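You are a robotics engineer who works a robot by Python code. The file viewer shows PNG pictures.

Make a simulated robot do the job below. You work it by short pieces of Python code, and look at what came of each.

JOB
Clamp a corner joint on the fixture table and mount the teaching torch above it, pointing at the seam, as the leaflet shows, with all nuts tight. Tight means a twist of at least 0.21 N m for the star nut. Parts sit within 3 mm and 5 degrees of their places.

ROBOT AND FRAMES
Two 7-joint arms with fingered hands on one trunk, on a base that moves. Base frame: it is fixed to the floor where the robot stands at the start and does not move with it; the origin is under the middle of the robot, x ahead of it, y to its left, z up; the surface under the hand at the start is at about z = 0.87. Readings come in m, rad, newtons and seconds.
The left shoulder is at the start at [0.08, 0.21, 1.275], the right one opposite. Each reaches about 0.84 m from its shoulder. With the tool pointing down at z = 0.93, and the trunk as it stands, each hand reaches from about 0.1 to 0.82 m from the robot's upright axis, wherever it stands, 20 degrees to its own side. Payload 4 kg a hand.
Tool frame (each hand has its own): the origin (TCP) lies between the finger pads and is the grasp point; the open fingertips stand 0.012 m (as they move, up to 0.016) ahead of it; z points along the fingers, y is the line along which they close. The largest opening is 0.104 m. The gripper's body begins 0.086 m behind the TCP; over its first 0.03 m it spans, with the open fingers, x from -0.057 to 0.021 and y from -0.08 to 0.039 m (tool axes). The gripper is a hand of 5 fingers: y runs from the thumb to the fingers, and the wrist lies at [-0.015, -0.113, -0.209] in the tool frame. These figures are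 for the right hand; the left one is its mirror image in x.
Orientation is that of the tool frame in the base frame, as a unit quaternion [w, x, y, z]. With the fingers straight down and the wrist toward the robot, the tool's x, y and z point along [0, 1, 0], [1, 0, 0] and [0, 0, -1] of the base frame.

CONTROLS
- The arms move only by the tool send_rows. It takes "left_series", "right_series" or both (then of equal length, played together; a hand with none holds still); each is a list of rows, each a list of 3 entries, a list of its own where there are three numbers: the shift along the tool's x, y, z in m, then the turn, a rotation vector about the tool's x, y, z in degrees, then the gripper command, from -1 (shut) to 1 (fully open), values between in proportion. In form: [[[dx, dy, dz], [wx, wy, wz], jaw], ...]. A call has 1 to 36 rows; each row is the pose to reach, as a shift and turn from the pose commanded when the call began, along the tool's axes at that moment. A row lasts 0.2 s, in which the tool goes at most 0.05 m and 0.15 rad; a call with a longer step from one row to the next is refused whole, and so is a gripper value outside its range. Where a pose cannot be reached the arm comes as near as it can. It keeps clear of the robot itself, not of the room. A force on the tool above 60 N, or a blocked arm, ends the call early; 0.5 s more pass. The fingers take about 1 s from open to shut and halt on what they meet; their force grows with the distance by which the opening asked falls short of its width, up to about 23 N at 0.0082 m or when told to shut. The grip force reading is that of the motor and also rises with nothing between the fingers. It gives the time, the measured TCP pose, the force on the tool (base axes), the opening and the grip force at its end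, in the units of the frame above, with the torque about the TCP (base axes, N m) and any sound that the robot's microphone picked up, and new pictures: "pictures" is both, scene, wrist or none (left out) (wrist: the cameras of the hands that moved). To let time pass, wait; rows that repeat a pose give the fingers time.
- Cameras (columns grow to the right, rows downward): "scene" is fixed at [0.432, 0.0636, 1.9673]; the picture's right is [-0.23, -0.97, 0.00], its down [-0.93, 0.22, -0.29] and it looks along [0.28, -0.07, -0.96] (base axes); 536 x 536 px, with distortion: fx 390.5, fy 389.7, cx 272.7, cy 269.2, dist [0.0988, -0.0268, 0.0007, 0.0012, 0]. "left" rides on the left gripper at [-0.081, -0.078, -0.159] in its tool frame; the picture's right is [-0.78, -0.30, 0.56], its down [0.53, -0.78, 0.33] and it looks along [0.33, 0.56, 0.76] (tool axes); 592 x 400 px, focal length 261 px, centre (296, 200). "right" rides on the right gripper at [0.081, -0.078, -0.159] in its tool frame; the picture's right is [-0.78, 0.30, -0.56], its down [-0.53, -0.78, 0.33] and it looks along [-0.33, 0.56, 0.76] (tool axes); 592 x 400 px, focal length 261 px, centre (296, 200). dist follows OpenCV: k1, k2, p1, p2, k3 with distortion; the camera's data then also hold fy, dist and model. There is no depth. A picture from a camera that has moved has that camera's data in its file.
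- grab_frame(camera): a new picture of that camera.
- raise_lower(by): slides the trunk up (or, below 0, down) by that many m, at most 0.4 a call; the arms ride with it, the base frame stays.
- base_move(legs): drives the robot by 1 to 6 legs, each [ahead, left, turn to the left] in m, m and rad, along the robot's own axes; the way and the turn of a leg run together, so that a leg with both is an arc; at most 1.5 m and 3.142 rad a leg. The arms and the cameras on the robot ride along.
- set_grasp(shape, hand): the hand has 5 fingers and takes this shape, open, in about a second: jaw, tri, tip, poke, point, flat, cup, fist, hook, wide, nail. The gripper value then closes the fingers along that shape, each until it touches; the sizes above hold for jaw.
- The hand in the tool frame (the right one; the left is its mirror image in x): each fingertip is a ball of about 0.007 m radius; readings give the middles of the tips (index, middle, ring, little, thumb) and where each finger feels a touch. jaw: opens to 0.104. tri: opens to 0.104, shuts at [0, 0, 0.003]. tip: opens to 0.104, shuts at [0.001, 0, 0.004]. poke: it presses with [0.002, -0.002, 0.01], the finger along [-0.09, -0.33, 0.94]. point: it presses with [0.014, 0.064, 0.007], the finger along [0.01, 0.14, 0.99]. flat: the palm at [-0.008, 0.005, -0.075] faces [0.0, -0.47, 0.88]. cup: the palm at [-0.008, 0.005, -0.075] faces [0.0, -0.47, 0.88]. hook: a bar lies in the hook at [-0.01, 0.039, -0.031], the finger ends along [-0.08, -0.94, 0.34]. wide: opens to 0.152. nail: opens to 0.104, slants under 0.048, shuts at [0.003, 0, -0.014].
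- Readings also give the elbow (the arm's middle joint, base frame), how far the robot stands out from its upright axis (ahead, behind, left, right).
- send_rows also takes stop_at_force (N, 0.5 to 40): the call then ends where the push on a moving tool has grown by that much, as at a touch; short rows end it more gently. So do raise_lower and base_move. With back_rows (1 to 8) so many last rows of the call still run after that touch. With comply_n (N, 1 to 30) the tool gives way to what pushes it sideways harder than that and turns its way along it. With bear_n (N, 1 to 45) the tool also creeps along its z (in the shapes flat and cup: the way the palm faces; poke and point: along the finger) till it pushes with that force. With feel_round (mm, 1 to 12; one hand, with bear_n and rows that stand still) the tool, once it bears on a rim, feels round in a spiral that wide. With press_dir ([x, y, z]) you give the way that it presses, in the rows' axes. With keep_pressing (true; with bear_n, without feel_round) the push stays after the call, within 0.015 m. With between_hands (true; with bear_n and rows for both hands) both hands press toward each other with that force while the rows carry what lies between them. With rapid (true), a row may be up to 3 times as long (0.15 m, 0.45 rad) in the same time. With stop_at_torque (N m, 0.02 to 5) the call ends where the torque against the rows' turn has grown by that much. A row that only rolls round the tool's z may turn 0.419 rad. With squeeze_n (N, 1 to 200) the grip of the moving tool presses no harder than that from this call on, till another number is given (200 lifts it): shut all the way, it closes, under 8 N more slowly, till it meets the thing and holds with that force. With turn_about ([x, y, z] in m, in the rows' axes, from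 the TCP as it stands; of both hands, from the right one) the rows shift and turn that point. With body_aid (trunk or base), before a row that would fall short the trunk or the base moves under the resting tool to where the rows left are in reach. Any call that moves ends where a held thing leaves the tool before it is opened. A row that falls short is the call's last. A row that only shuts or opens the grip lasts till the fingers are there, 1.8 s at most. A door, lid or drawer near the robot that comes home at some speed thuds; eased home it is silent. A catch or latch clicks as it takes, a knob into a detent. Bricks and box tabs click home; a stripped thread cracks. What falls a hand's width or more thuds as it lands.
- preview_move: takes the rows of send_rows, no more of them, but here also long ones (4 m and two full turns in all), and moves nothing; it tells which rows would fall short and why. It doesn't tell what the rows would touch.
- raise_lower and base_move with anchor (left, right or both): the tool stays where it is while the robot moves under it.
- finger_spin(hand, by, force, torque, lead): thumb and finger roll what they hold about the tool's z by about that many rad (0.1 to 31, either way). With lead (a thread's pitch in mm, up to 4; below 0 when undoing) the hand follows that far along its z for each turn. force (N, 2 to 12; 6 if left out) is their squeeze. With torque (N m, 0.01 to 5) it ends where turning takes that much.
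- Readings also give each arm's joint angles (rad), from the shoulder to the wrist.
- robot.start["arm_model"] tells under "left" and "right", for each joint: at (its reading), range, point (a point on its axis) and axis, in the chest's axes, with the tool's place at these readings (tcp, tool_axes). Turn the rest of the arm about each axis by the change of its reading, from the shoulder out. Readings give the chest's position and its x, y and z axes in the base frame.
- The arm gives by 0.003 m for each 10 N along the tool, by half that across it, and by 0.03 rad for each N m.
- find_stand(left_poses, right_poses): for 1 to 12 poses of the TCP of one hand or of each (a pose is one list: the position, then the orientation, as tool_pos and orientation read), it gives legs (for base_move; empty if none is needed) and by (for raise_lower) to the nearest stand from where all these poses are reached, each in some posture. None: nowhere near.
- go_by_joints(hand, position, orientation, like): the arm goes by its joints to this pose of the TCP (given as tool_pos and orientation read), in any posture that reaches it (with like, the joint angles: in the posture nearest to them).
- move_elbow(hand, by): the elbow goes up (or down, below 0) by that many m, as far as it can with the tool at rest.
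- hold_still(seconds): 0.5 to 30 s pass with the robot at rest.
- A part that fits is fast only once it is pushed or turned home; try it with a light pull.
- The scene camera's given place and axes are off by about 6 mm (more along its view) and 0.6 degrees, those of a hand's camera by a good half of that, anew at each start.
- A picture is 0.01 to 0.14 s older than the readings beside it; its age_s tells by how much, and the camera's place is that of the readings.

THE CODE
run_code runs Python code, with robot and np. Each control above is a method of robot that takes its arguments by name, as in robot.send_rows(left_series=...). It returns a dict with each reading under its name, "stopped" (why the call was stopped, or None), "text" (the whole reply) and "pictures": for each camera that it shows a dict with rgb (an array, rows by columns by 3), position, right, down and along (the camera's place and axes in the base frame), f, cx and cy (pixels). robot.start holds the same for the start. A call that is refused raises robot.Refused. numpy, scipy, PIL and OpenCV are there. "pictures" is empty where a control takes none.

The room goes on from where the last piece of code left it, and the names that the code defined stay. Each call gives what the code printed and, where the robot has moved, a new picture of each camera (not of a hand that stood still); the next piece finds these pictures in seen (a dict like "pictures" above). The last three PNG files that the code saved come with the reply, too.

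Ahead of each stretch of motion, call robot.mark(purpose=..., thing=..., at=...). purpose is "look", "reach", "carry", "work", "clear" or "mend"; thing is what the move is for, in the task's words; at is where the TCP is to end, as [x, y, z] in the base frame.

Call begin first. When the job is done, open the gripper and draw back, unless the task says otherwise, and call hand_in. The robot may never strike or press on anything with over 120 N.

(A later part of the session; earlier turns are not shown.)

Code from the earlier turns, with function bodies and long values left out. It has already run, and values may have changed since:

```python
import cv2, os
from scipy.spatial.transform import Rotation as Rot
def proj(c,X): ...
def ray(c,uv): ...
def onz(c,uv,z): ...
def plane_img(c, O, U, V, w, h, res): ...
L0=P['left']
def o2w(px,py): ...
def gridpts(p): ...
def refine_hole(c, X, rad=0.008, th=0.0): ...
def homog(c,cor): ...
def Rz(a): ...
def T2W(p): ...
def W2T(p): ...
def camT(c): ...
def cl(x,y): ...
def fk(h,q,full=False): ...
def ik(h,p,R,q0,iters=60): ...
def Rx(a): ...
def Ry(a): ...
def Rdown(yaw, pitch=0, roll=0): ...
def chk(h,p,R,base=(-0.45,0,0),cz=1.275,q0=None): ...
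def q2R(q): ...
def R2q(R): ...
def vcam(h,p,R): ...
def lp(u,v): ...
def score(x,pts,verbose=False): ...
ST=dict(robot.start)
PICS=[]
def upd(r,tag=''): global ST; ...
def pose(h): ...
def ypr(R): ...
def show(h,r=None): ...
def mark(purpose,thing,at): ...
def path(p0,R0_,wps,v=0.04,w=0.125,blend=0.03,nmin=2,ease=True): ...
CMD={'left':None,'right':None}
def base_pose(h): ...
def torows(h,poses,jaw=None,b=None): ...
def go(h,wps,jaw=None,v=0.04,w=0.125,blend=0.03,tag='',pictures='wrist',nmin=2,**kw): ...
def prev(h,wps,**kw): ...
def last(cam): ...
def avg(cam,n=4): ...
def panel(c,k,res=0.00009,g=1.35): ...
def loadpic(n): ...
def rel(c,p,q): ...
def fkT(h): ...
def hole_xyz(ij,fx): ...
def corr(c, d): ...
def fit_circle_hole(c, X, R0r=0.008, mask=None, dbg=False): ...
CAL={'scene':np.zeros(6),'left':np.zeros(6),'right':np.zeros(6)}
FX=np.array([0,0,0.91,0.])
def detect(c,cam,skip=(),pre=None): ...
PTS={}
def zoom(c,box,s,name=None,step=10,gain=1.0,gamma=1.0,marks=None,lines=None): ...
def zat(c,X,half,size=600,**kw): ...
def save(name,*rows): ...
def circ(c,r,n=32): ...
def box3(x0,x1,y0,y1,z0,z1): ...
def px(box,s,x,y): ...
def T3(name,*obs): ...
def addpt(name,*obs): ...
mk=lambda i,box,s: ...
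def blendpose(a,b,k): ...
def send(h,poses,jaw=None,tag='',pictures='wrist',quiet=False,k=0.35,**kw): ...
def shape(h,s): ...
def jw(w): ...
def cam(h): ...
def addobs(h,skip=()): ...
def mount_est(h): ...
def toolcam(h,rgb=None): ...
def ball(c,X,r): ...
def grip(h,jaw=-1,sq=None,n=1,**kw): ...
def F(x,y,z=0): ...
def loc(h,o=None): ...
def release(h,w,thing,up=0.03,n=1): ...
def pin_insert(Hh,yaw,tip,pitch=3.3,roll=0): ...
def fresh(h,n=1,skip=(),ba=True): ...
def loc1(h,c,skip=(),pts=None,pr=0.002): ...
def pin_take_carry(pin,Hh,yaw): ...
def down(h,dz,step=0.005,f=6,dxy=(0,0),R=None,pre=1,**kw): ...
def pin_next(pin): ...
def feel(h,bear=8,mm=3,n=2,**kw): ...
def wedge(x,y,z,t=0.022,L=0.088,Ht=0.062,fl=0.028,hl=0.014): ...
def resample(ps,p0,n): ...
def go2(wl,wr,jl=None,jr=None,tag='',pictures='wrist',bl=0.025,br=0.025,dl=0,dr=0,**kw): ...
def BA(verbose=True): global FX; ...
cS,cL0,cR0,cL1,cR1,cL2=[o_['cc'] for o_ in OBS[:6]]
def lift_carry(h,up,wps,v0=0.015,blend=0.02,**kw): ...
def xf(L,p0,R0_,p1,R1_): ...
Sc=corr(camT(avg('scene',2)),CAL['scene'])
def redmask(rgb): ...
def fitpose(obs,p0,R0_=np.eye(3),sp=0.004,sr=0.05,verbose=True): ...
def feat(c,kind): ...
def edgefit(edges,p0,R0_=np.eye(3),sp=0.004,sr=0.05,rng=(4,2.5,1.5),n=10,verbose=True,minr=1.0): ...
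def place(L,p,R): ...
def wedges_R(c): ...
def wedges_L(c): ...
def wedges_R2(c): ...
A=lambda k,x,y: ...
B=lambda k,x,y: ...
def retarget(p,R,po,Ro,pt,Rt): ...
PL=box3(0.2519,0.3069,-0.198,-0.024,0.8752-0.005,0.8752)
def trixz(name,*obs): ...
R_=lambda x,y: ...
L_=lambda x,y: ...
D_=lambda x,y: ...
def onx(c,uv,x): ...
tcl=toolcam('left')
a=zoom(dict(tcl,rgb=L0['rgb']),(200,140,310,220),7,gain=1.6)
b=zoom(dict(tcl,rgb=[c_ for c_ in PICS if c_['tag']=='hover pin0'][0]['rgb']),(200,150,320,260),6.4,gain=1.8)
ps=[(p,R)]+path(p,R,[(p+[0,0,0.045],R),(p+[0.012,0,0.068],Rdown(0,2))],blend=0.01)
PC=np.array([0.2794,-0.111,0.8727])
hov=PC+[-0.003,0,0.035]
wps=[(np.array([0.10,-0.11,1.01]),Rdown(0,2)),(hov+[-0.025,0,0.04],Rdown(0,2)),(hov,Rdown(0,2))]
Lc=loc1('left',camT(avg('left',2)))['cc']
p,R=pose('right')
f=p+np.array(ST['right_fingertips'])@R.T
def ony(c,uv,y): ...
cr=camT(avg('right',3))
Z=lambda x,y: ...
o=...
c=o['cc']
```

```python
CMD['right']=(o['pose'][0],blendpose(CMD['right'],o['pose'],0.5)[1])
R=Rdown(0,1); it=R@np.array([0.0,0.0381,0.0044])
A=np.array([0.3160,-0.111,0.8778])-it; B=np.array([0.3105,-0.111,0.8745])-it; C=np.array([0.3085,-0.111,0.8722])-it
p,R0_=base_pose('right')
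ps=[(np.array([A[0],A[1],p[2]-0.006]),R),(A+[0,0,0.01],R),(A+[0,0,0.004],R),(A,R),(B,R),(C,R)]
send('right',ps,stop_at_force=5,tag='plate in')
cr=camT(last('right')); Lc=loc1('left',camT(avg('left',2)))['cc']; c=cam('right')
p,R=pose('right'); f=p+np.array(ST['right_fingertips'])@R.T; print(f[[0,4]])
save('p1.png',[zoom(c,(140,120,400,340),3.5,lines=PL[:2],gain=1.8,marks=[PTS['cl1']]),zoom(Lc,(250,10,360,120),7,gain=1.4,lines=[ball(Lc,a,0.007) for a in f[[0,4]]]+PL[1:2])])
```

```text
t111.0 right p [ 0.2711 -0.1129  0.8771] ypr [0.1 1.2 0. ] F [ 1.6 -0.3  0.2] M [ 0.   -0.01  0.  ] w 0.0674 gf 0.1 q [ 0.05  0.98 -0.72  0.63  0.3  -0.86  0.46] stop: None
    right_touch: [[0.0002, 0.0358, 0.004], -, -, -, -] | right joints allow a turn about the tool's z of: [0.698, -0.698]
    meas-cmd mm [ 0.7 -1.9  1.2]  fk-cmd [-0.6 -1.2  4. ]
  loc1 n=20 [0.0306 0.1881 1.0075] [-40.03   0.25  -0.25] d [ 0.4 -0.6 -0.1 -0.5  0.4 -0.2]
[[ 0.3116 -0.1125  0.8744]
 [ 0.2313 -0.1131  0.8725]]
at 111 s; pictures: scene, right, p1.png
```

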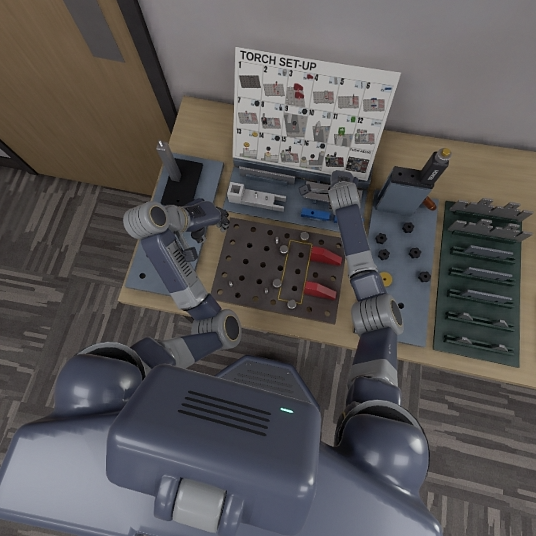

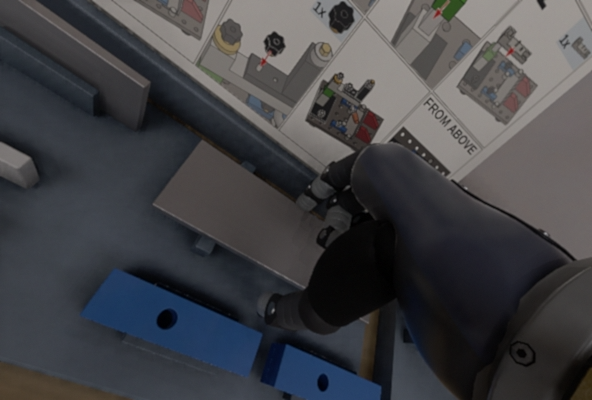

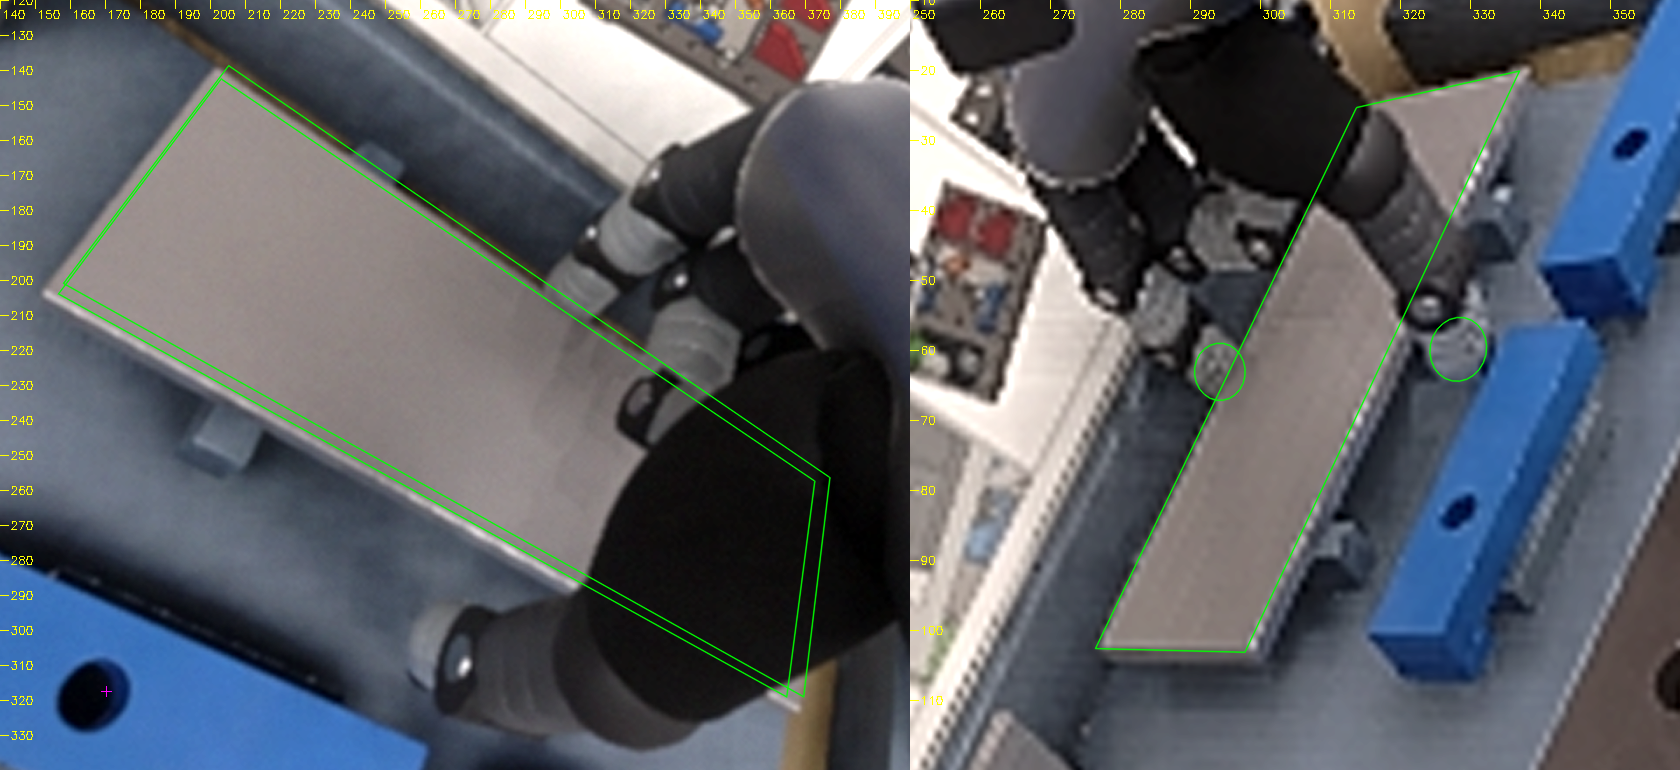

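```python
grip('right',-1,sq=18,pictures='none')
assert 0.048<ST['right_grip_width']<0.06
p,R=base_pose('right')
mark('carry','flat plate',F(0,-0.041,0.011))
go('right',[(p+[-0.002,0,0.012],R),(p+[-0.012,0,0.04],R)],v=0.02,blend=0.005,tag='plate lifted')
Lc=loc1('left',camT(avg('left',2)))['cc']; c=cam('right'); print(ST['right_fingertips'])
p,R=pose('right')
PM=box3(-0.0275,0.0275,-0.087,0.087,-0.0025,0.0025); Wt=place(PM,p+R@[0,0,0.004],np.eye(3))
save('p1.png',[zoom(c,(140,120,400,340),3.5,lines=Wt[:2],gain=1.8),zoom(Lc,(250,0,360,110),7,gain=1.4,lines=Wt[:2])])
```

```text
t113.9 right p [ 0.2706 -0.1133  0.8778] ypr [0.1 1.1 0.1] F [0.5 0.8 0.5] M [-0.02  0.01 -0.02] w 0.0509 gf 17.8 q [ 0.05  0.98 -0.72  0.63  0.31 -0.87  0.46] stop: None
    left_mean force: [0.12, 0.09, -0.02] | right_mean force: [0.2, -0.11, 0.08] | right_touch: [[0.0, 0.0351, 0.0046], -, -, -, [-0.0005, -0.0215, 0.0027]] | right joints allow a turn about the tool's z of: [0.698, -0.698]
    meas-cmd mm [ 0.  -1.7  1.5]  fk-cmd [-2.   0.1  3.2]
    tips [[0.0005, 0.0392, 0.0037], [-0.0091, -0.0028, -0.0548], [-0.0251, -0.0059, -0.0628], [-0.0363, -0.0084, -0.0693], [-0.0003, -0.0258, 0.0031]]
t115.4 right p [ 0.2587 -0.1143  0.9185] ypr [0.1 1.1 0.1] F [-0.4 -0.2 -4.5] M [ 0.01  0.04 -0.01] w 0.0505 gf 17.8 q [ 0.12  0.97 -0.76  0.83  0.31 -1.02  0.48] stop: None
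    right_touch: [[0.0001, 0.0349, 0.0033], -, -, -, [0.0002, -0.0214, 0.0035]] | right joints allow a turn about the tool's z of: [0.873, -1.047]
    meas-cmd mm [ 0.1 -2.3  1.9]  fk-cmd [-2.4 -2.5  3.2]
  loc1 n=20 [0.0307 0.1879 1.0075] [-40.03   0.27  -0.19] d [ 0.7  0.5  0.7  0.9 -0.4  0.9]
[[0.0001, 0.0376, 0.0038], [-0.0095, -0.0014, -0.0592], [-0.0253, -0.0053, -0.0663], [-0.037, -0.0061, -0.0711], [-0.0003, -0.0258, 0.0031]]
at 115 s; pictures: scene, right, p1.png
```

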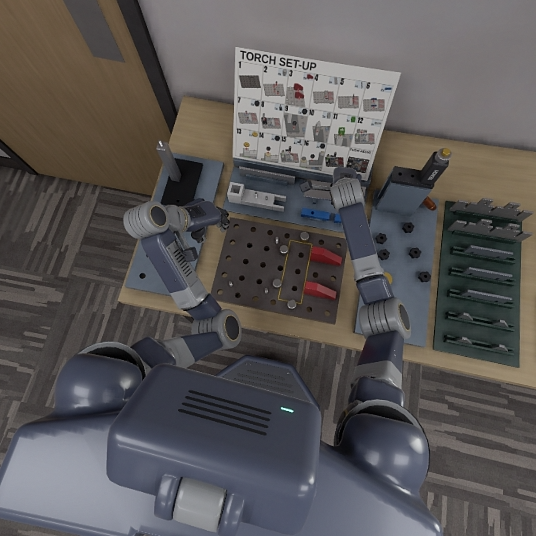

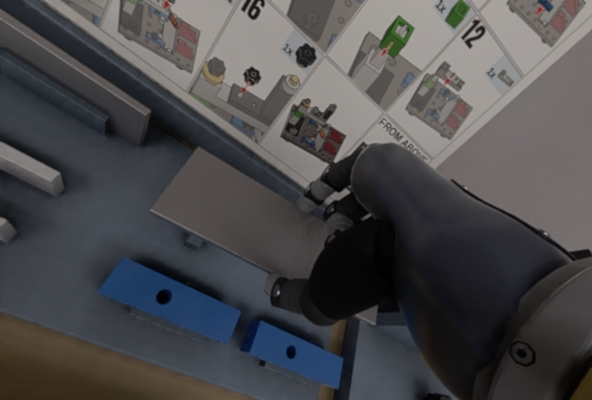

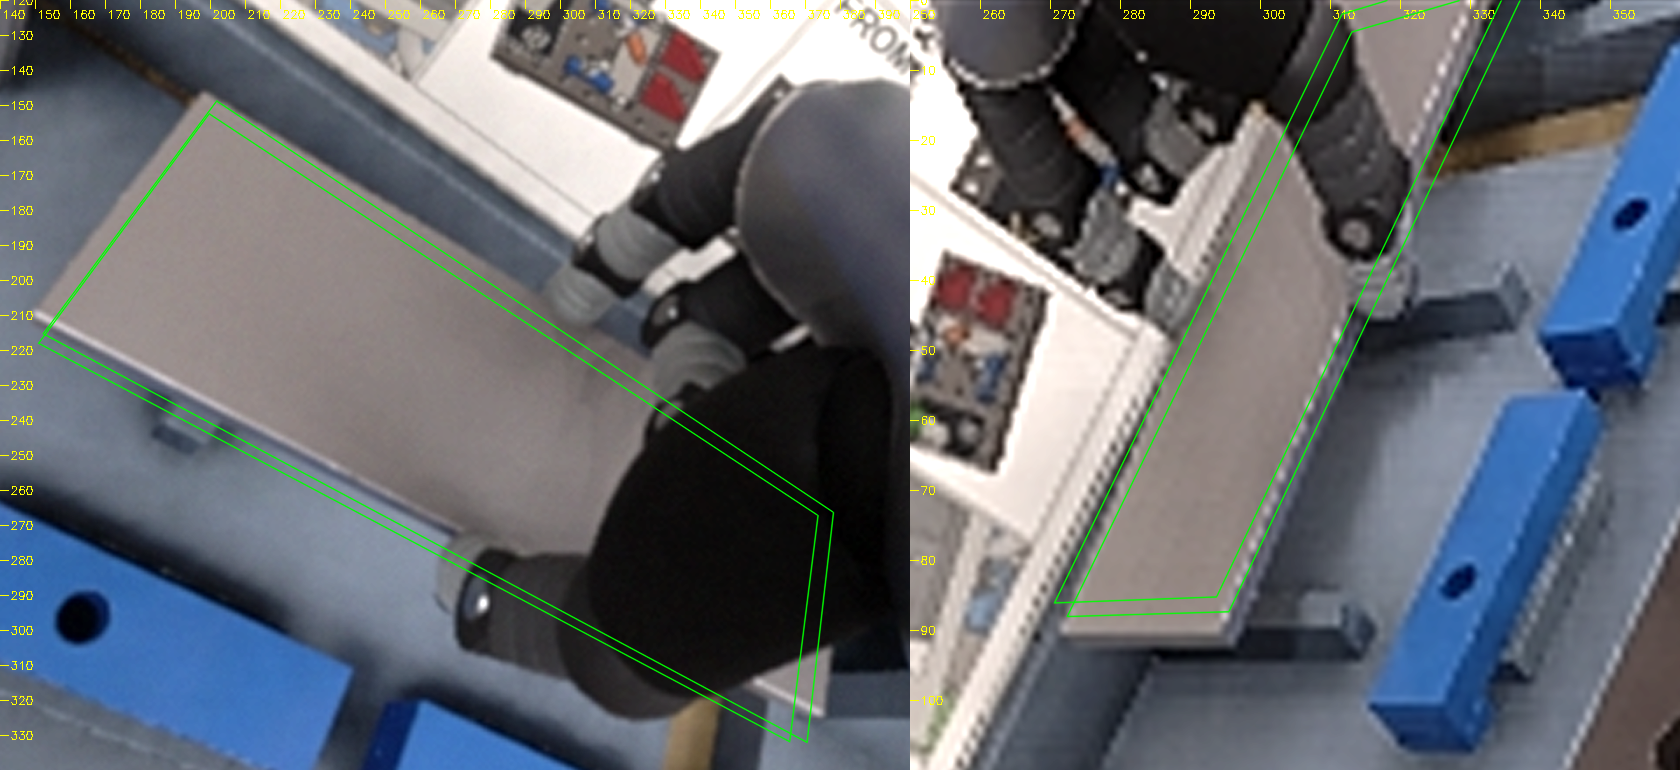

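```python
c=corr(camT(avg('right',2)),CAL['right'])
o=loc1('right',camT(last('right')),pts=[(PTS['cl1'],Z(82,619)),(PTS['cl2'],np.array([291,352.0]))]); c=o['cc']; p,R=o['pose']
hw,hl,ht=0.028,0.087,0.003
ZL=lambda x,y:px((250,0),7,x-910,y)
pp,Rp_=fitpose([(c,[hw,hl,ht],Z(206,91)),(c,[-hw,hl,ht],Z(32,311)),(c,[-hw,-hl,ht],Z(823,716)),(Lc,[hw,hl,ht],ZL(1060,633)),(Lc,[-hw,hl,ht],ZL(1226,628)),(Lc,[-hw,hl,-ht],ZL(1240,645))],p+R@[0,0.006,0.004])
print('in tool',R.T@(pp-p),p,ypr(R))
PLT=(R.T@(pp-p),R.T@Rp_)
```

```text
loc1 n=0 [ 0.2581 -0.1144  0.9159] [0.02 1.1  0.18] d [ 0.7  1.4  1.4  0.1 -0.1  0. ]
fit [ 0.2637 -0.1126  0.9126] rot deg [-5.15 -0.04 -0.35] res [-0.3  0.   0.3  0.5 -0.1  0.1 -0.1 -0.1 -0.8  0.4 -0.7  0.1]
in tool [0.0017 0.0055 0.0034] [ 0.2581 -0.1144  0.9159] [0.0155 1.1007 0.1788]
at 115 s; pictures: none, as the robot has not moved
```

```python
a=[c_ for c_ in PICS if c_['tag']=='plate lifted'][0]; b=avg('right',1)
g=lambda c_:cv2.cvtColor(c_['rgb'],cv2.COLOR_RGB2GRAY).astype(np.float32)
wm=np.eye(2,3,dtype=np.float32); print(cv2.findTransformECC(g(a)[190:230,140:180],g(b)[190:230,140:180],wm,cv2.MOTION_TRANSLATION))
wm=np.eye(2,3,dtype=np.float32); print(cv2.findTransformECC(g(a)[280:320,145:185],g(b)[280:320,145:185],wm,cv2.MOTION_TRANSLATION))
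Wt=place(PM,pp,Rp_); Wt=place(box3(-hw,hw,-hl,hl,-ht,ht),pp,Rp_)
save('p1.png',[zoom(c,(140,120,400,340),3.5,lines=Wt[:2],gain=1.8),zoom(Lc,(250,0,360,110),7,gain=1.4,lines=Wt[:2])])
```

```text
(0.9991967310552942, array([[1.    , 0.    , 0.0159],
       [0.    , 1.    , 0.022 ]], dtype=float32))
(0.999629522632813, array([[ 1.    ,  0.    ,  0.0094],
       [ 0.    ,  1.    , -0.0249]], dtype=float32))
at 115 s; pictures: p1.png
```

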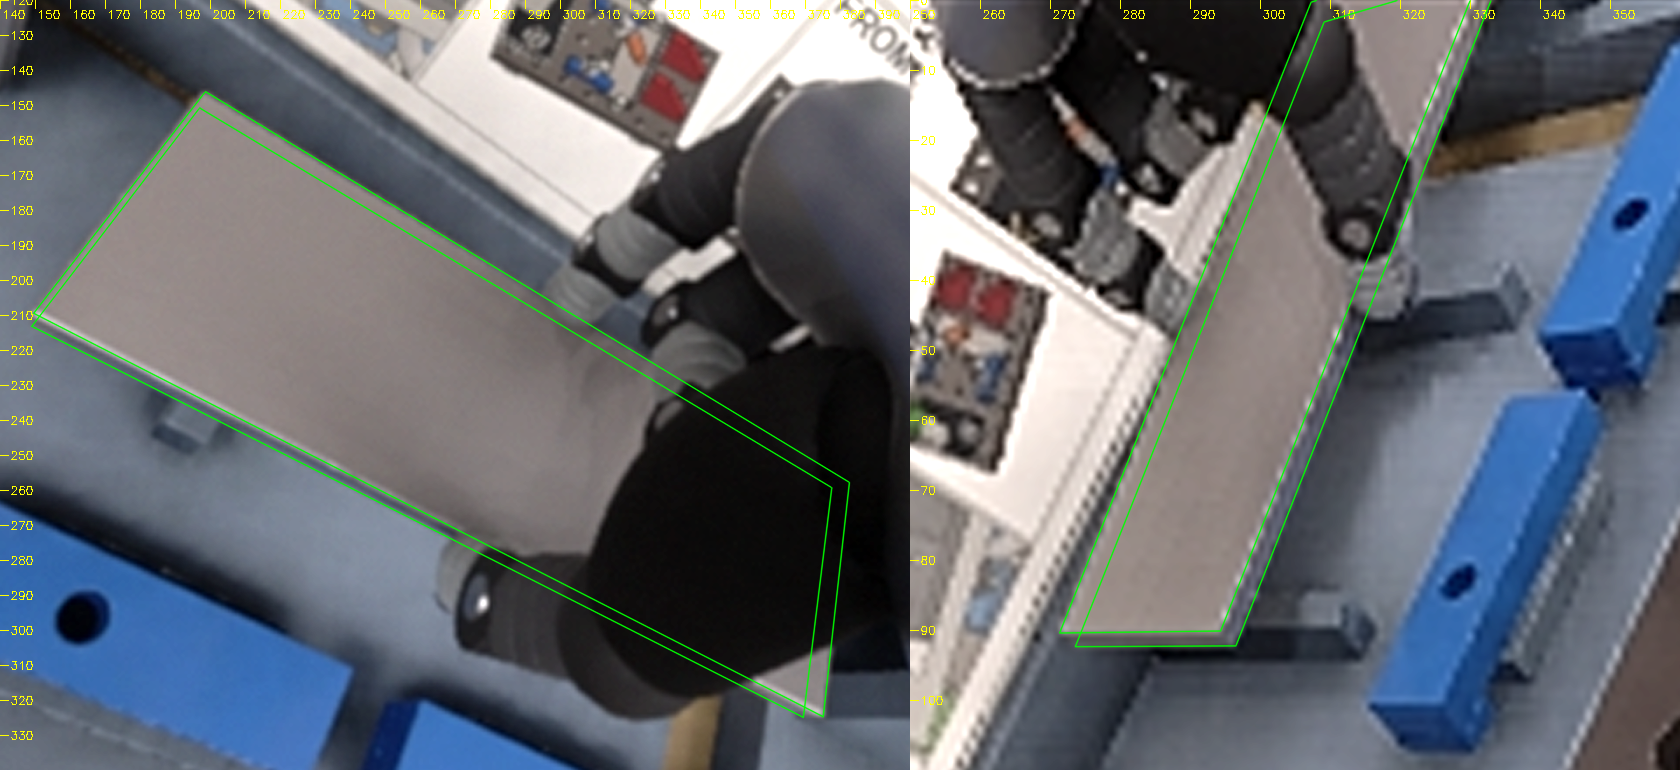

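```python
CMD['right']=(p,R)
Rt=Rdown(90,1); hov=F(0,-0.038,0.068)-Rt@PLT[0]
wps=[(p+[-0.02,0,0.06],R),(np.array([0.17,-0.09,1.005]),Rdown(22,1)),(np.array([0.03,-0.048,1.005]),Rdown(82,1)),(hov+[0,0,0.012],Rt),(hov,Rt)]
prev('right',wps,v=0.025,w=0.1)
go('right',wps,v=0.025,w=0.1,blend=0.02,squeeze_n=200,tag='plate over')
o=loc1('right',camT(avg('right',2))); c=o['cc']; p,R=o['pose']; Lc=loc1('left',camT(avg('left',2)))['cc']; print(ST['right_fingertips'])
PM=box3(-hw,hw,-hl,hl,-ht,ht); Wt=place(PM,p+R@PLT[0],R@PLT[1])
save('p1.png',[zoom(c,(120,120,400,340),3.3,lines=Wt[:2],gain=1.8)[:720],zoom(Lc,(340,0,592,180),4,gain=1.3,lines=Wt[:2])])
```

```text
21 every row is in reach
right fingertips at the last pose, as now bent (base frame): [[0.747, -0.038, 0.976], [0.738, -0.079, 1.039], [0.751, -0.088, 1.046], [0.761, -0.094, 1.051], [0.72, -0.096, 0.976]]
t120.0 right p [ 0.0046 -0.041   0.9807] ypr [89.9  0.7 -0.1] F [-0.4 -0.2 -5.4] M [-0.03 -0.   -0.01] w 0.0481 gf 22.6 q [ 0.45  0.76 -0.9   1.56  1.16 -1.6  -0.86] stop: None
    right_touch: [[-0.0009, 0.0336, 0.0037], -, -, -, [-0.0005, -0.0227, 0.0028]] | right joints allow a turn about the tool's z of: [2.094, -2.443]
    meas-cmd mm [1.  2.7 3. ]  fk-cmd [-3.   1.8  5. ]
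  loc1 n=11 [ 0.0035 -0.0408  0.9786] [89.84  0.63 -0.05] d [ 0.9 -1.5  1.5 -0.3 -0.8 -0. ]
  loc1 n=17 [0.0304 0.1879 1.0075] [-40.02   0.28  -0.18] d [ 0.8  0.5  0.7  1.  -0.2  1.1]
[[-0.0002, 0.038, 0.0045], [-0.0095, -0.0014, -0.0592], [-0.0253, -0.0053, -0.0663], [-0.037, -0.0061, -0.0711], [-0.0003, -0.0258, 0.0031]]
at 120 s; pictures: scene, right, p1.png
```

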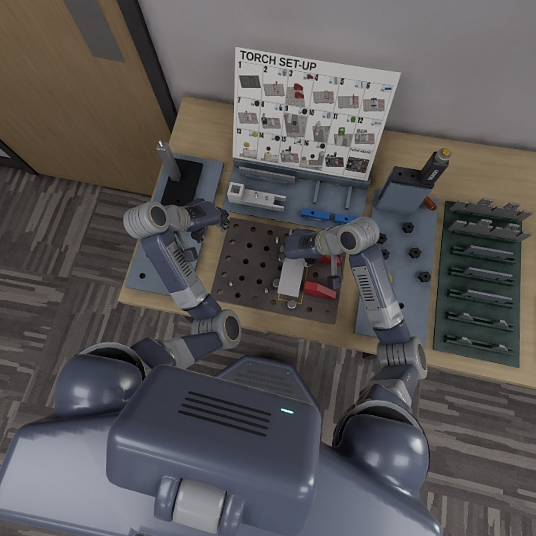

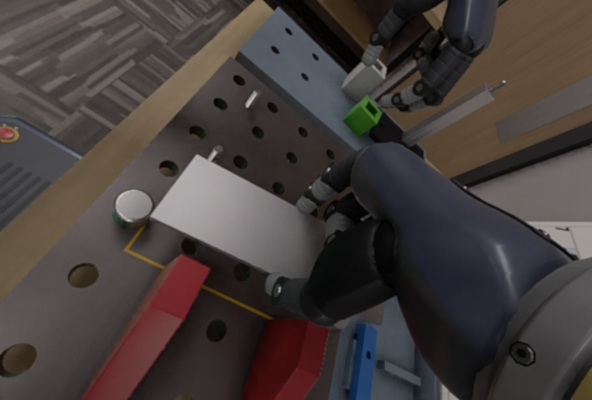

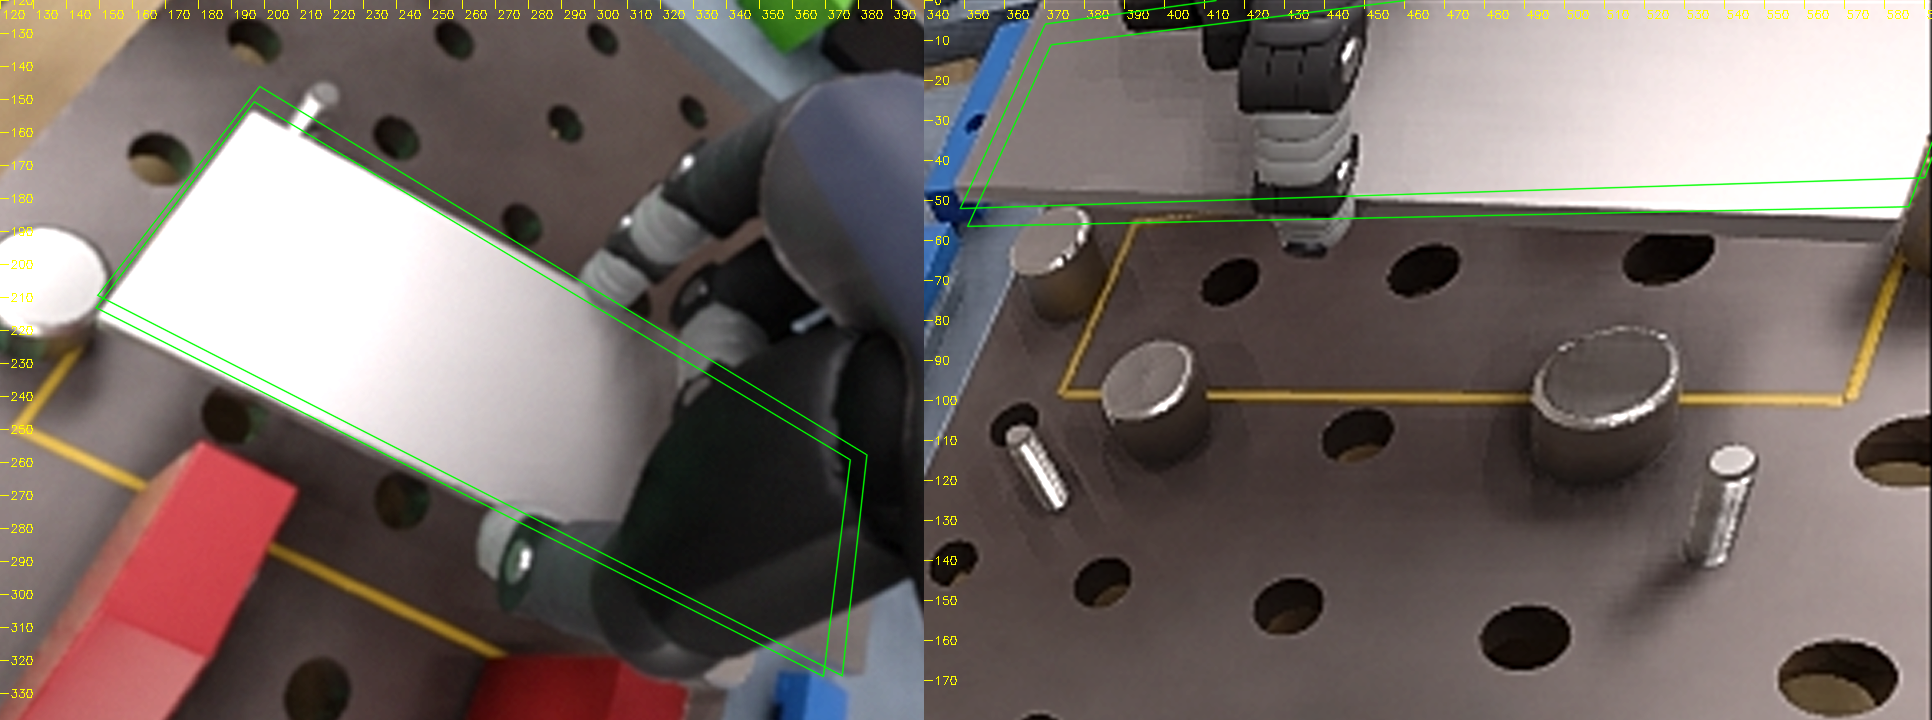

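```python
Z=lambda x,y:px((120,120),3.3,x,y); ZL=lambda x,y:px((340,0),4,x-924,y)
pp,Rp_=fitpose([(c,[hw,hl,ht],Z(252,110)),(c,[-hw,hl,ht],Z(98,318)),(c,[-hw,-hl,ht],Z(862,673)),(Lc,[hw,-hl,ht],ZL(951,185)),(Lc,[hw,hl,ht],ZL(1902,217)),(Lc,[hw,hl,-ht],ZL(1885,243))],p+R@PLT[0],Ry(-0.09)@R@PLT[1],sr=0.2)
def plateE(c,Lc): return [(c,'gray',[hw,hl,ht],[-hw*0.6,hl,ht]),(c,'gray',[hw,hl*0.8,ht],[hw,0.012,ht]),(c,'gray',[-hw,hl*0.95,ht],[-hw,0.015,ht]),(Lc,'gray',[hw,hl,ht],[hw,0.02,ht]),(Lc,'gray',[hw,hl,ht],[0.01,hl,ht]),(Lc,'gray',[hw,-hl,ht],[hw,-0.02,ht]),(Lc,'gray',[hw,-hl,ht],[-0.005,-hl,ht])]
pp,Rp_=edgefit(plateE(c,Lc),pp,Rp_,rng=(2,1.5,1.2))
print(Rot.from_matrix(Rp_@Rz(-np.pi/2)).as_rotvec(degrees=True),R.T@(pp-p))
Wt=place(PM,pp,Rp_); pins=[circ(F(*a,0.0185),0.012) for a in((0.1,-0.05),(-0.1,-0.05),(0.05,0),(-0.05,0))]
save('p1.png',[zoom(c,(100,130,240,260),6,lines=Wt[:2]+pins,gain=1.1),zoom(c,(340,280,400,345),12,lines=Wt[:2],gain=1.8)],[zoom(Lc,(335,10,425,125),6,gain=1.3,lines=Wt[:2]+pins),zoom(Lc,(480,10,592,125),6,gain=1.1,lines=Wt[:2]+pins)])
```

```text
fit [ 0.0021 -0.0351  0.9742] rot deg [-7.57 -9.31 89.64] res [-0.2 -0.4 -0.6 -0.  -0.  -0.3  0.   0.  -0.1 -0.3 -0.7  0. ]
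edgefit [ 0.0022 -0.0354  0.974 ] rot deg [-7.9  -8.77 89.36] sd [0.1 0.1 0.2] [0.4 0.1 0.1] res [(10, -0.0), (10, 0.0), (10, 0.0), (10, -0.0), (7, 0.0), (10, 0.0), (9, -0.0)]
[  0.5539 -10.6267  -0.3591] [0.0013 0.0053 0.0047]
at 120 s; pictures: p1.png
```

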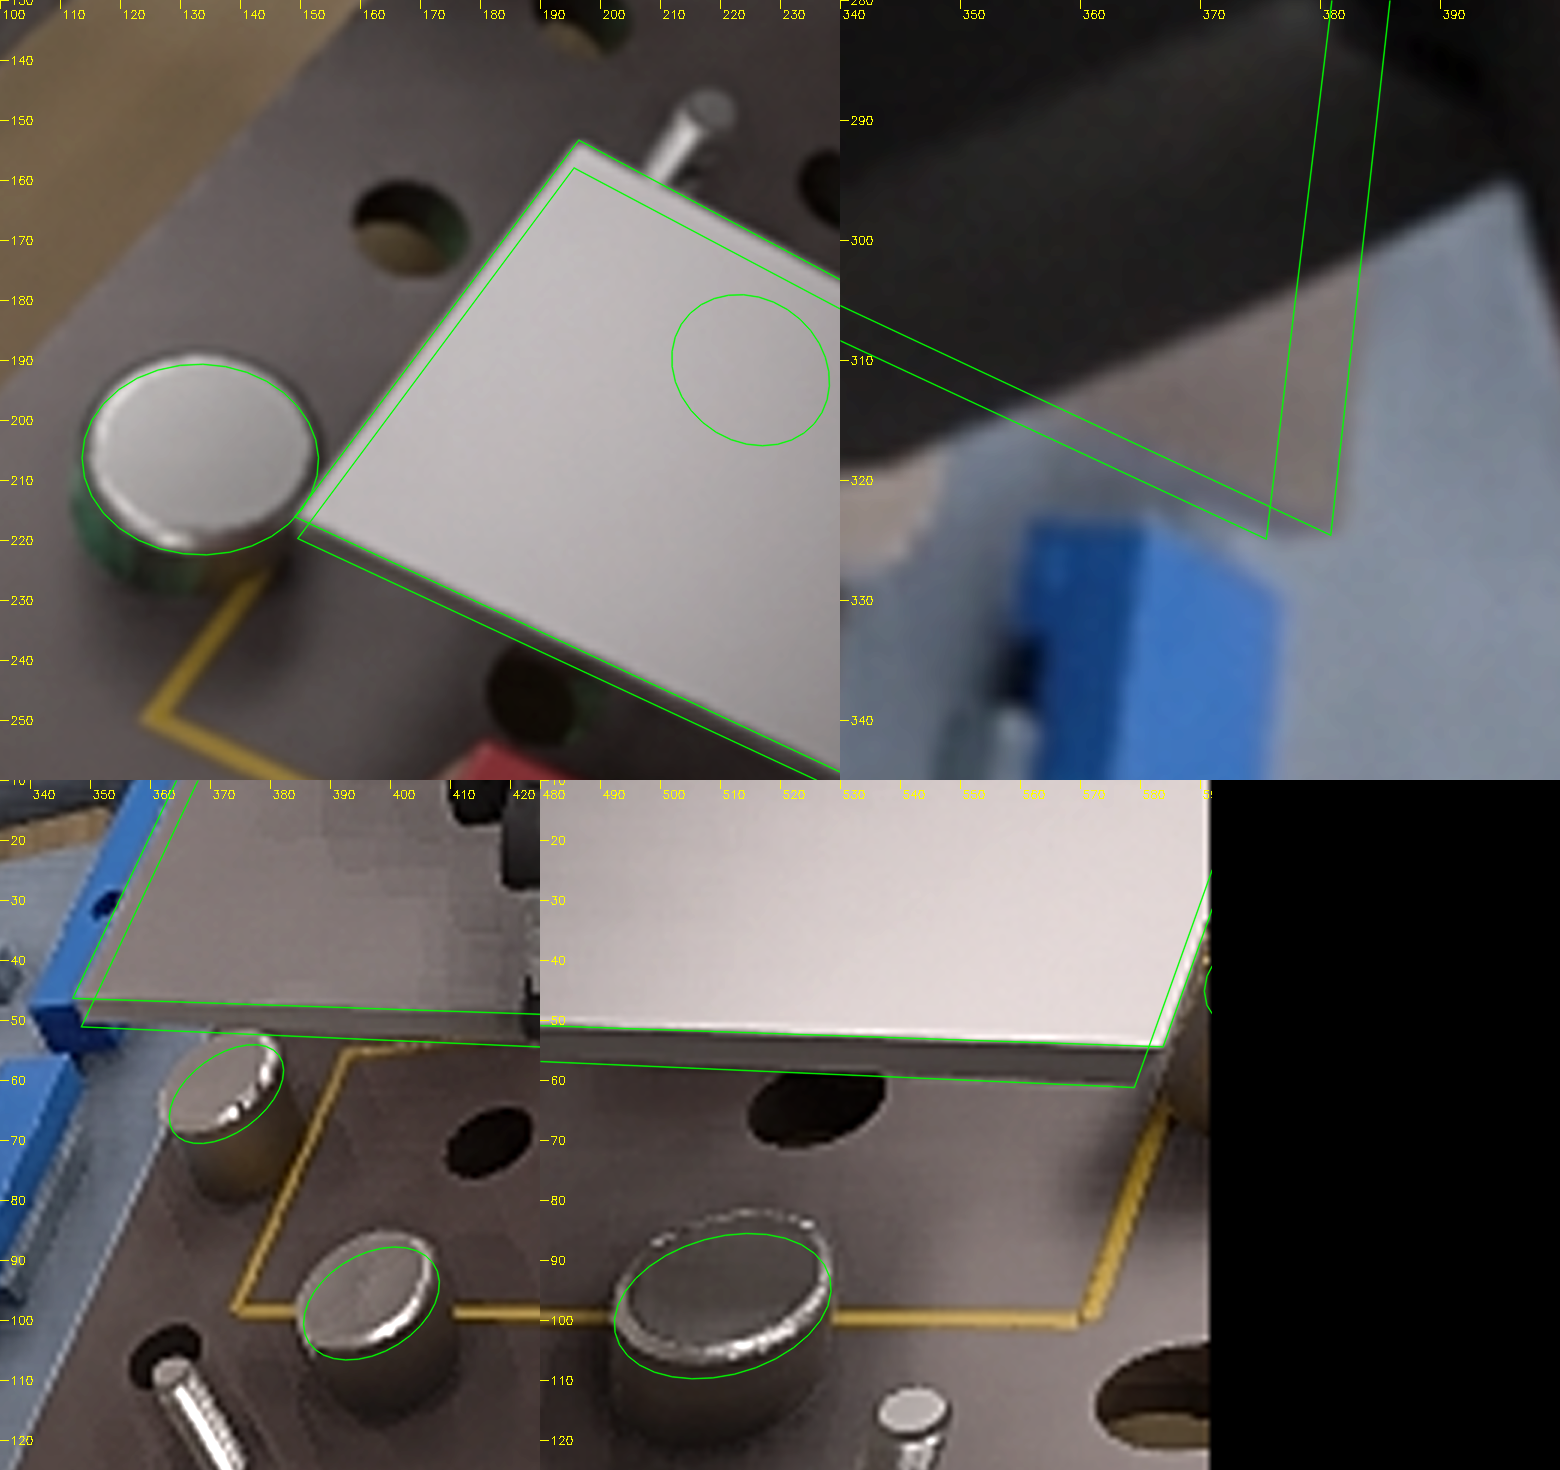

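```python
CMD['right']=(p,blendpose(CMD['right'],(p,R),0.5)[1]); p,R=CMD['right']
PLT=(R.T@(pp-p),R.T@Rp_)
Rt=Ry(np.radians(0.3))@Rz(np.pi/2+FX[3])
p1,R1_=retarget(p,R,pp,Rp_,F(0,-0.0412,0.0315),Rt); print(p1,ypr(R1_))
go('right',[(p1+[0,0.002,0.015],R1_),(p1,R1_)],v=0.015,w=0.07,blend=0.005,tag='plate low')
o=loc1('right',camT(avg('right',2))); c=o['cc']; p,R=o['pose']; Lc=loc1('left',camT(avg('left',2)))['cc']
pp,Rp_=edgefit(plateE(c,Lc),p+R@PLT[0],R@PLT[1],rng=(4,2,1.2),sr=0.1)
print(Rot.from_matrix(Rp_@Rz(-np.pi/2)).as_rotvec(degrees=True),R.T@(pp-p),F(0,-0.0412))
Wt=place(PM,pp,Rp_); pins=[circ(F(*a,0.021),0.012) for a in((0.1,-0.05),(-0.1,-0.05),(0.05,0),(-0.05,0))]
save('p1.png',[zoom(c,(100,120,400,345),2.6,lines=Wt[:2]+pins,gain=1.3),zoom(Lc,(340,0,592,150),3.9,gain=1.3,lines=Wt[:2]+pins)[:585]])
```

```text
[ 0.0041 -0.0466  0.9422] [90.0968  0.2163 10.8904]
t121.4 right p [ 0.0034 -0.0481  0.9453] ypr [90.2  0.5 11. ] F [ 0.2 -0.7 -4.8] M [-0.05 -0.04  0.03] w 0.0481 gf 22.5 q [ 0.4   0.77 -0.88  1.34  1.25 -1.64 -0.91] stop: None
    right_touch: [[-0.0016, 0.0342, 0.0036], -, -, -, [0.0003, -0.0213, 0.003]] | right joints allow a turn about the tool's z of: [2.094, -2.094]
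    meas-cmd mm [-0.7 -1.5  3.1]  fk-cmd [-4.4 -1.   4.9]
  loc1 n=11 [ 0.0017 -0.0469  0.9428] [90.12  0.43 11.18] d [-0.3 -0.6  2.6  1.3 -0.9 -2. ]
  loc1 n=16 [0.0303 0.1879 1.0076] [-40.     0.32  -0.16] d [0.9 0.6 0.7 0.7 0.2 1.4]
edgefit [-0.0003 -0.0417  0.9387] rot deg [-0.84 -0.96 90.  ] sd [0.1 0.1 0.2] [0.5 0.1 0.1] res [(10, -0.0), (9, -0.0), (7, -0.0), (10, 0.0), (5, 0.0), (10, -0.0), (10, 0.0)]
[ 0.0752 -1.1424  0.0061] [0.0011 0.0052 0.0044] [ 0.0019 -0.0414  0.9064]
at 121 s; pictures: scene, right, p1.png
```

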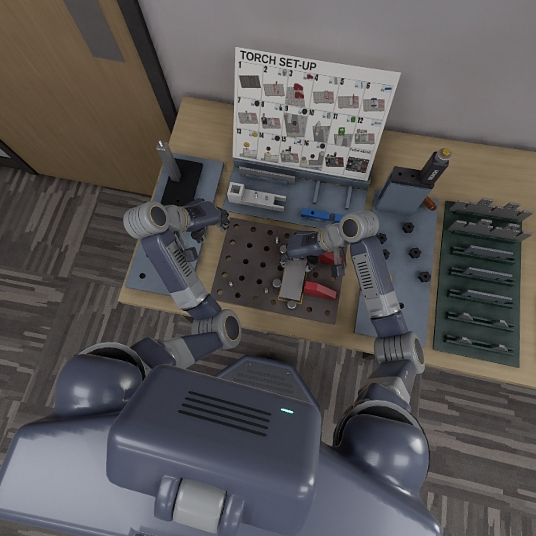

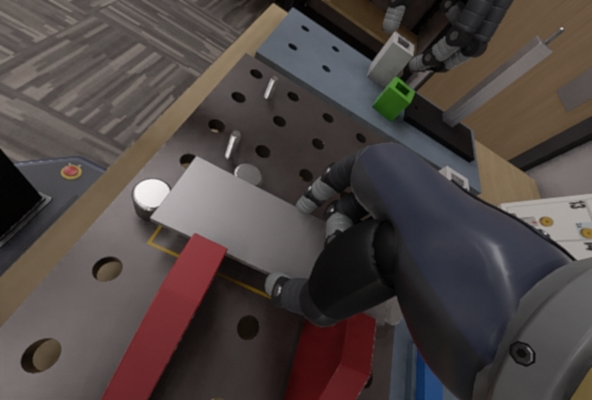

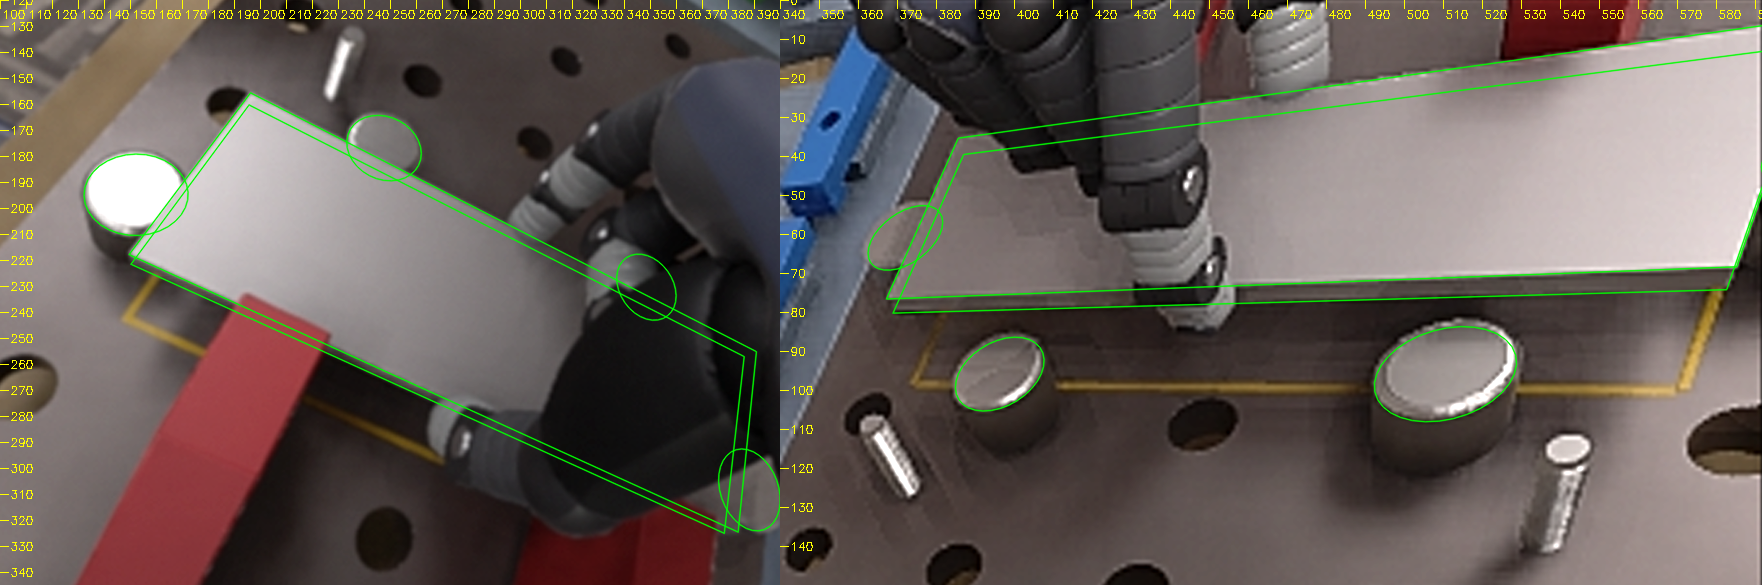

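```python
CMD['right']=(p,CMD['right'][1]); R=CMD['right'][1]; PLT=(o['pose'][1].T@(pp-p),o['pose'][1].T@Rp_)
send('right',[(p+[0.002,0,-0.002],R),(p+[0.002,0,-0.0045],R)],tag='plate low2')
def platefit():
    global o,c,p,R,Lc,pp,Rp_,PLT
    o=loc1('right',camT(avg('right',2))); c=o['cc']; p,R=o['pose']; Lc=loc1('left',camT(avg('left',2)))['cc']
    pp,Rp_=edgefit(plateE(c,Lc),p+R@PLT[0],R@PLT[1],rng=(4,2,1.2),sr=0.1); PLT=(R.T@(pp-p),R.T@Rp_)
    print(Rot.from_matrix(Rp_@Rz(-np.pi/2)).as_rotvec(degrees=True),PLT[0],pp-F(0,-0.0412,0.003))
    Wt=place(PM,pp,Rp_)
    save('p1.png',[zoom(c,(100,120,400,345),2.6,lines=Wt[:2],gain=1.3),zoom(Lc,(340,0,592,150),3.9,gain=1.3,lines=Wt[:2])[:585]])
platefit()
```

```text
t122.2 right p [ 0.0075 -0.0475  0.9391] ypr [90.2  0.4 10.9] F [-0.2  0.4 -5.5] M [-0.01 -0.04 -0.02] w 0.0481 gf 22.5 q [ 0.39  0.77 -0.88  1.32  1.24 -1.62 -0.92] stop: None
    right_touch: [[-0.0004, 0.0332, 0.004], -, -, -, [-0.0001, -0.022, 0.0034]] | right joints allow a turn about the tool's z of: [2.094, -2.094]
    meas-cmd mm [ 3.9 -0.6  0.8]  fk-cmd [-0.5 -0.3  3.5]
  loc1 n=12 [ 0.0051 -0.0462  0.9375] [90.11  0.44 11.06] d [-0.1 -1.3  2.2  1.6 -0.  -0.5]
  loc1 n=15 [0.0304 0.1879 1.0075] [-40.01   0.3   -0.17] d [0.8 0.5 0.7 0.9 0.  1.2]
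edgefit [ 0.003  -0.0411  0.9336] rot deg [ 0.08  0.35 89.95] sd [0.1 0.1 0.2] [0.5 0.1 0.1] res [(10, -0.0), (10, -0.0), (7, 0.0), (10, 0.0), (10, 0.0), (10, 0.0), (10, -0.0)]
[-0.1698  0.2722 -0.0478] [0.0013 0.0051 0.0043] [0.0011 0.0003 0.0242]
at 122 s; pictures: scene, right, p1.png
```

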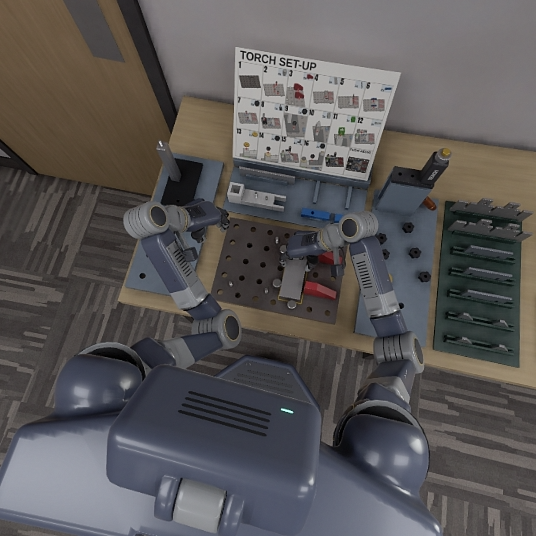

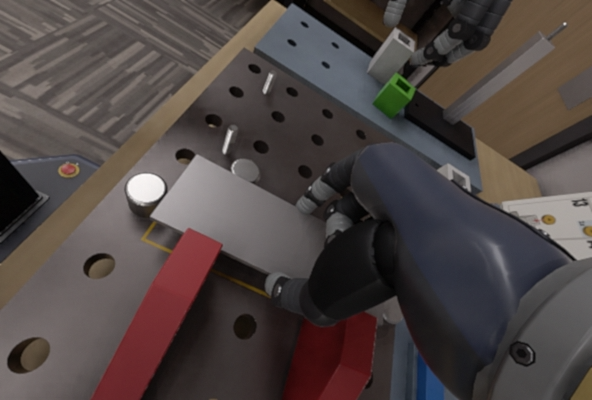

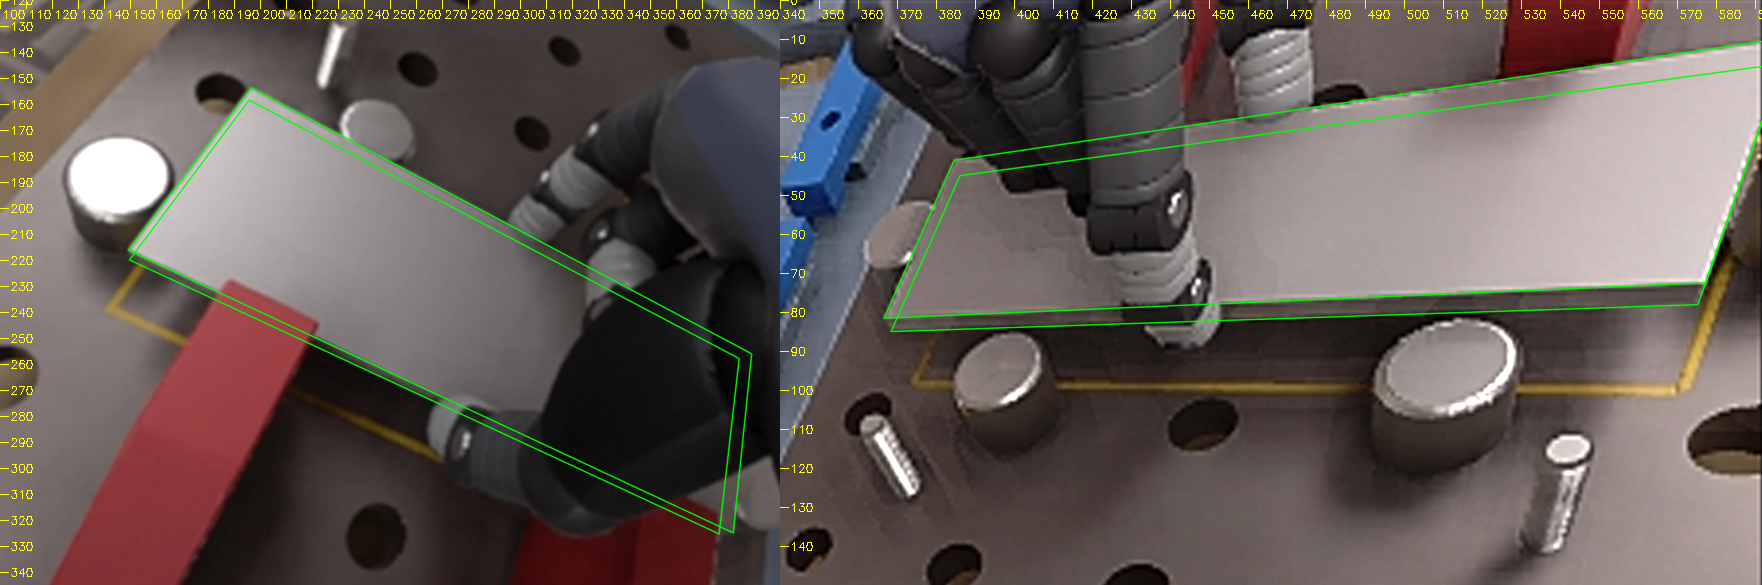

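```python
CMD['right']=(p,CMD['right'][1])
down('right',0.0225,step=0.0045,dxy=(-0.0007,0.0002),pre=0,f=4,tag='plate down')
platefit()
```

```text
t124.0 right p [ 0.0061 -0.0499  0.918 ] ypr [90.2  0.4 10.9] F [-0.5 -0.3 -4.3] M [-0.05 -0.02 -0.04] w 0.0476 gf 22.4 q [ 0.39  0.74 -0.89  1.29  1.22 -1.6  -0.97] stop: stopped in row 5 (right hand): the force on the tool changed by as much as was asked; the commanded pose now lies on the row's line, as far along as the tool got
    right_touch: [[-0.0009, 0.0339, 0.0041], -, -, -, [-0.0011, -0.0212, 0.0036]] | right joints allow a turn about the tool's z of: [2.269, -1.92] | stopped in row 5 (right hand): the force on the tool changed by as much as was asked; the commanded pose now lies on the row's line, as far along as the tool got
    meas-cmd mm [ 1.7 -3.8  3. ]  fk-cmd [-1.9 -2.2  6.3]
  loc1 n=13 [ 0.0044 -0.0475  0.9169] [90.12  0.3  11.08] d [-0.2 -1.7  1.1  1.2 -0.9 -2. ]
  loc1 n=16 [0.0304 0.1879 1.0074] [-40.     0.3   -0.16] d [0.9 0.6 0.7 0.9 0.3 1.2]
edgefit [ 0.0028 -0.0423  0.9129] rot deg [-0.38 -0.25 90.41] sd [0.1 0.1 0.2] [0.5 0.2 0.1] res [(10, 0.0), (10, -0.0), (6, 0.0), (7, -0.1), (10, -0.0), (10, -0.1), (10, -0.0)]
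[-0.0794 -0.3998  0.4149] [0.0008 0.0052 0.0043] [ 0.0009 -0.0009  0.0034]
at 124 s; pictures: scene, right, p1.png
```

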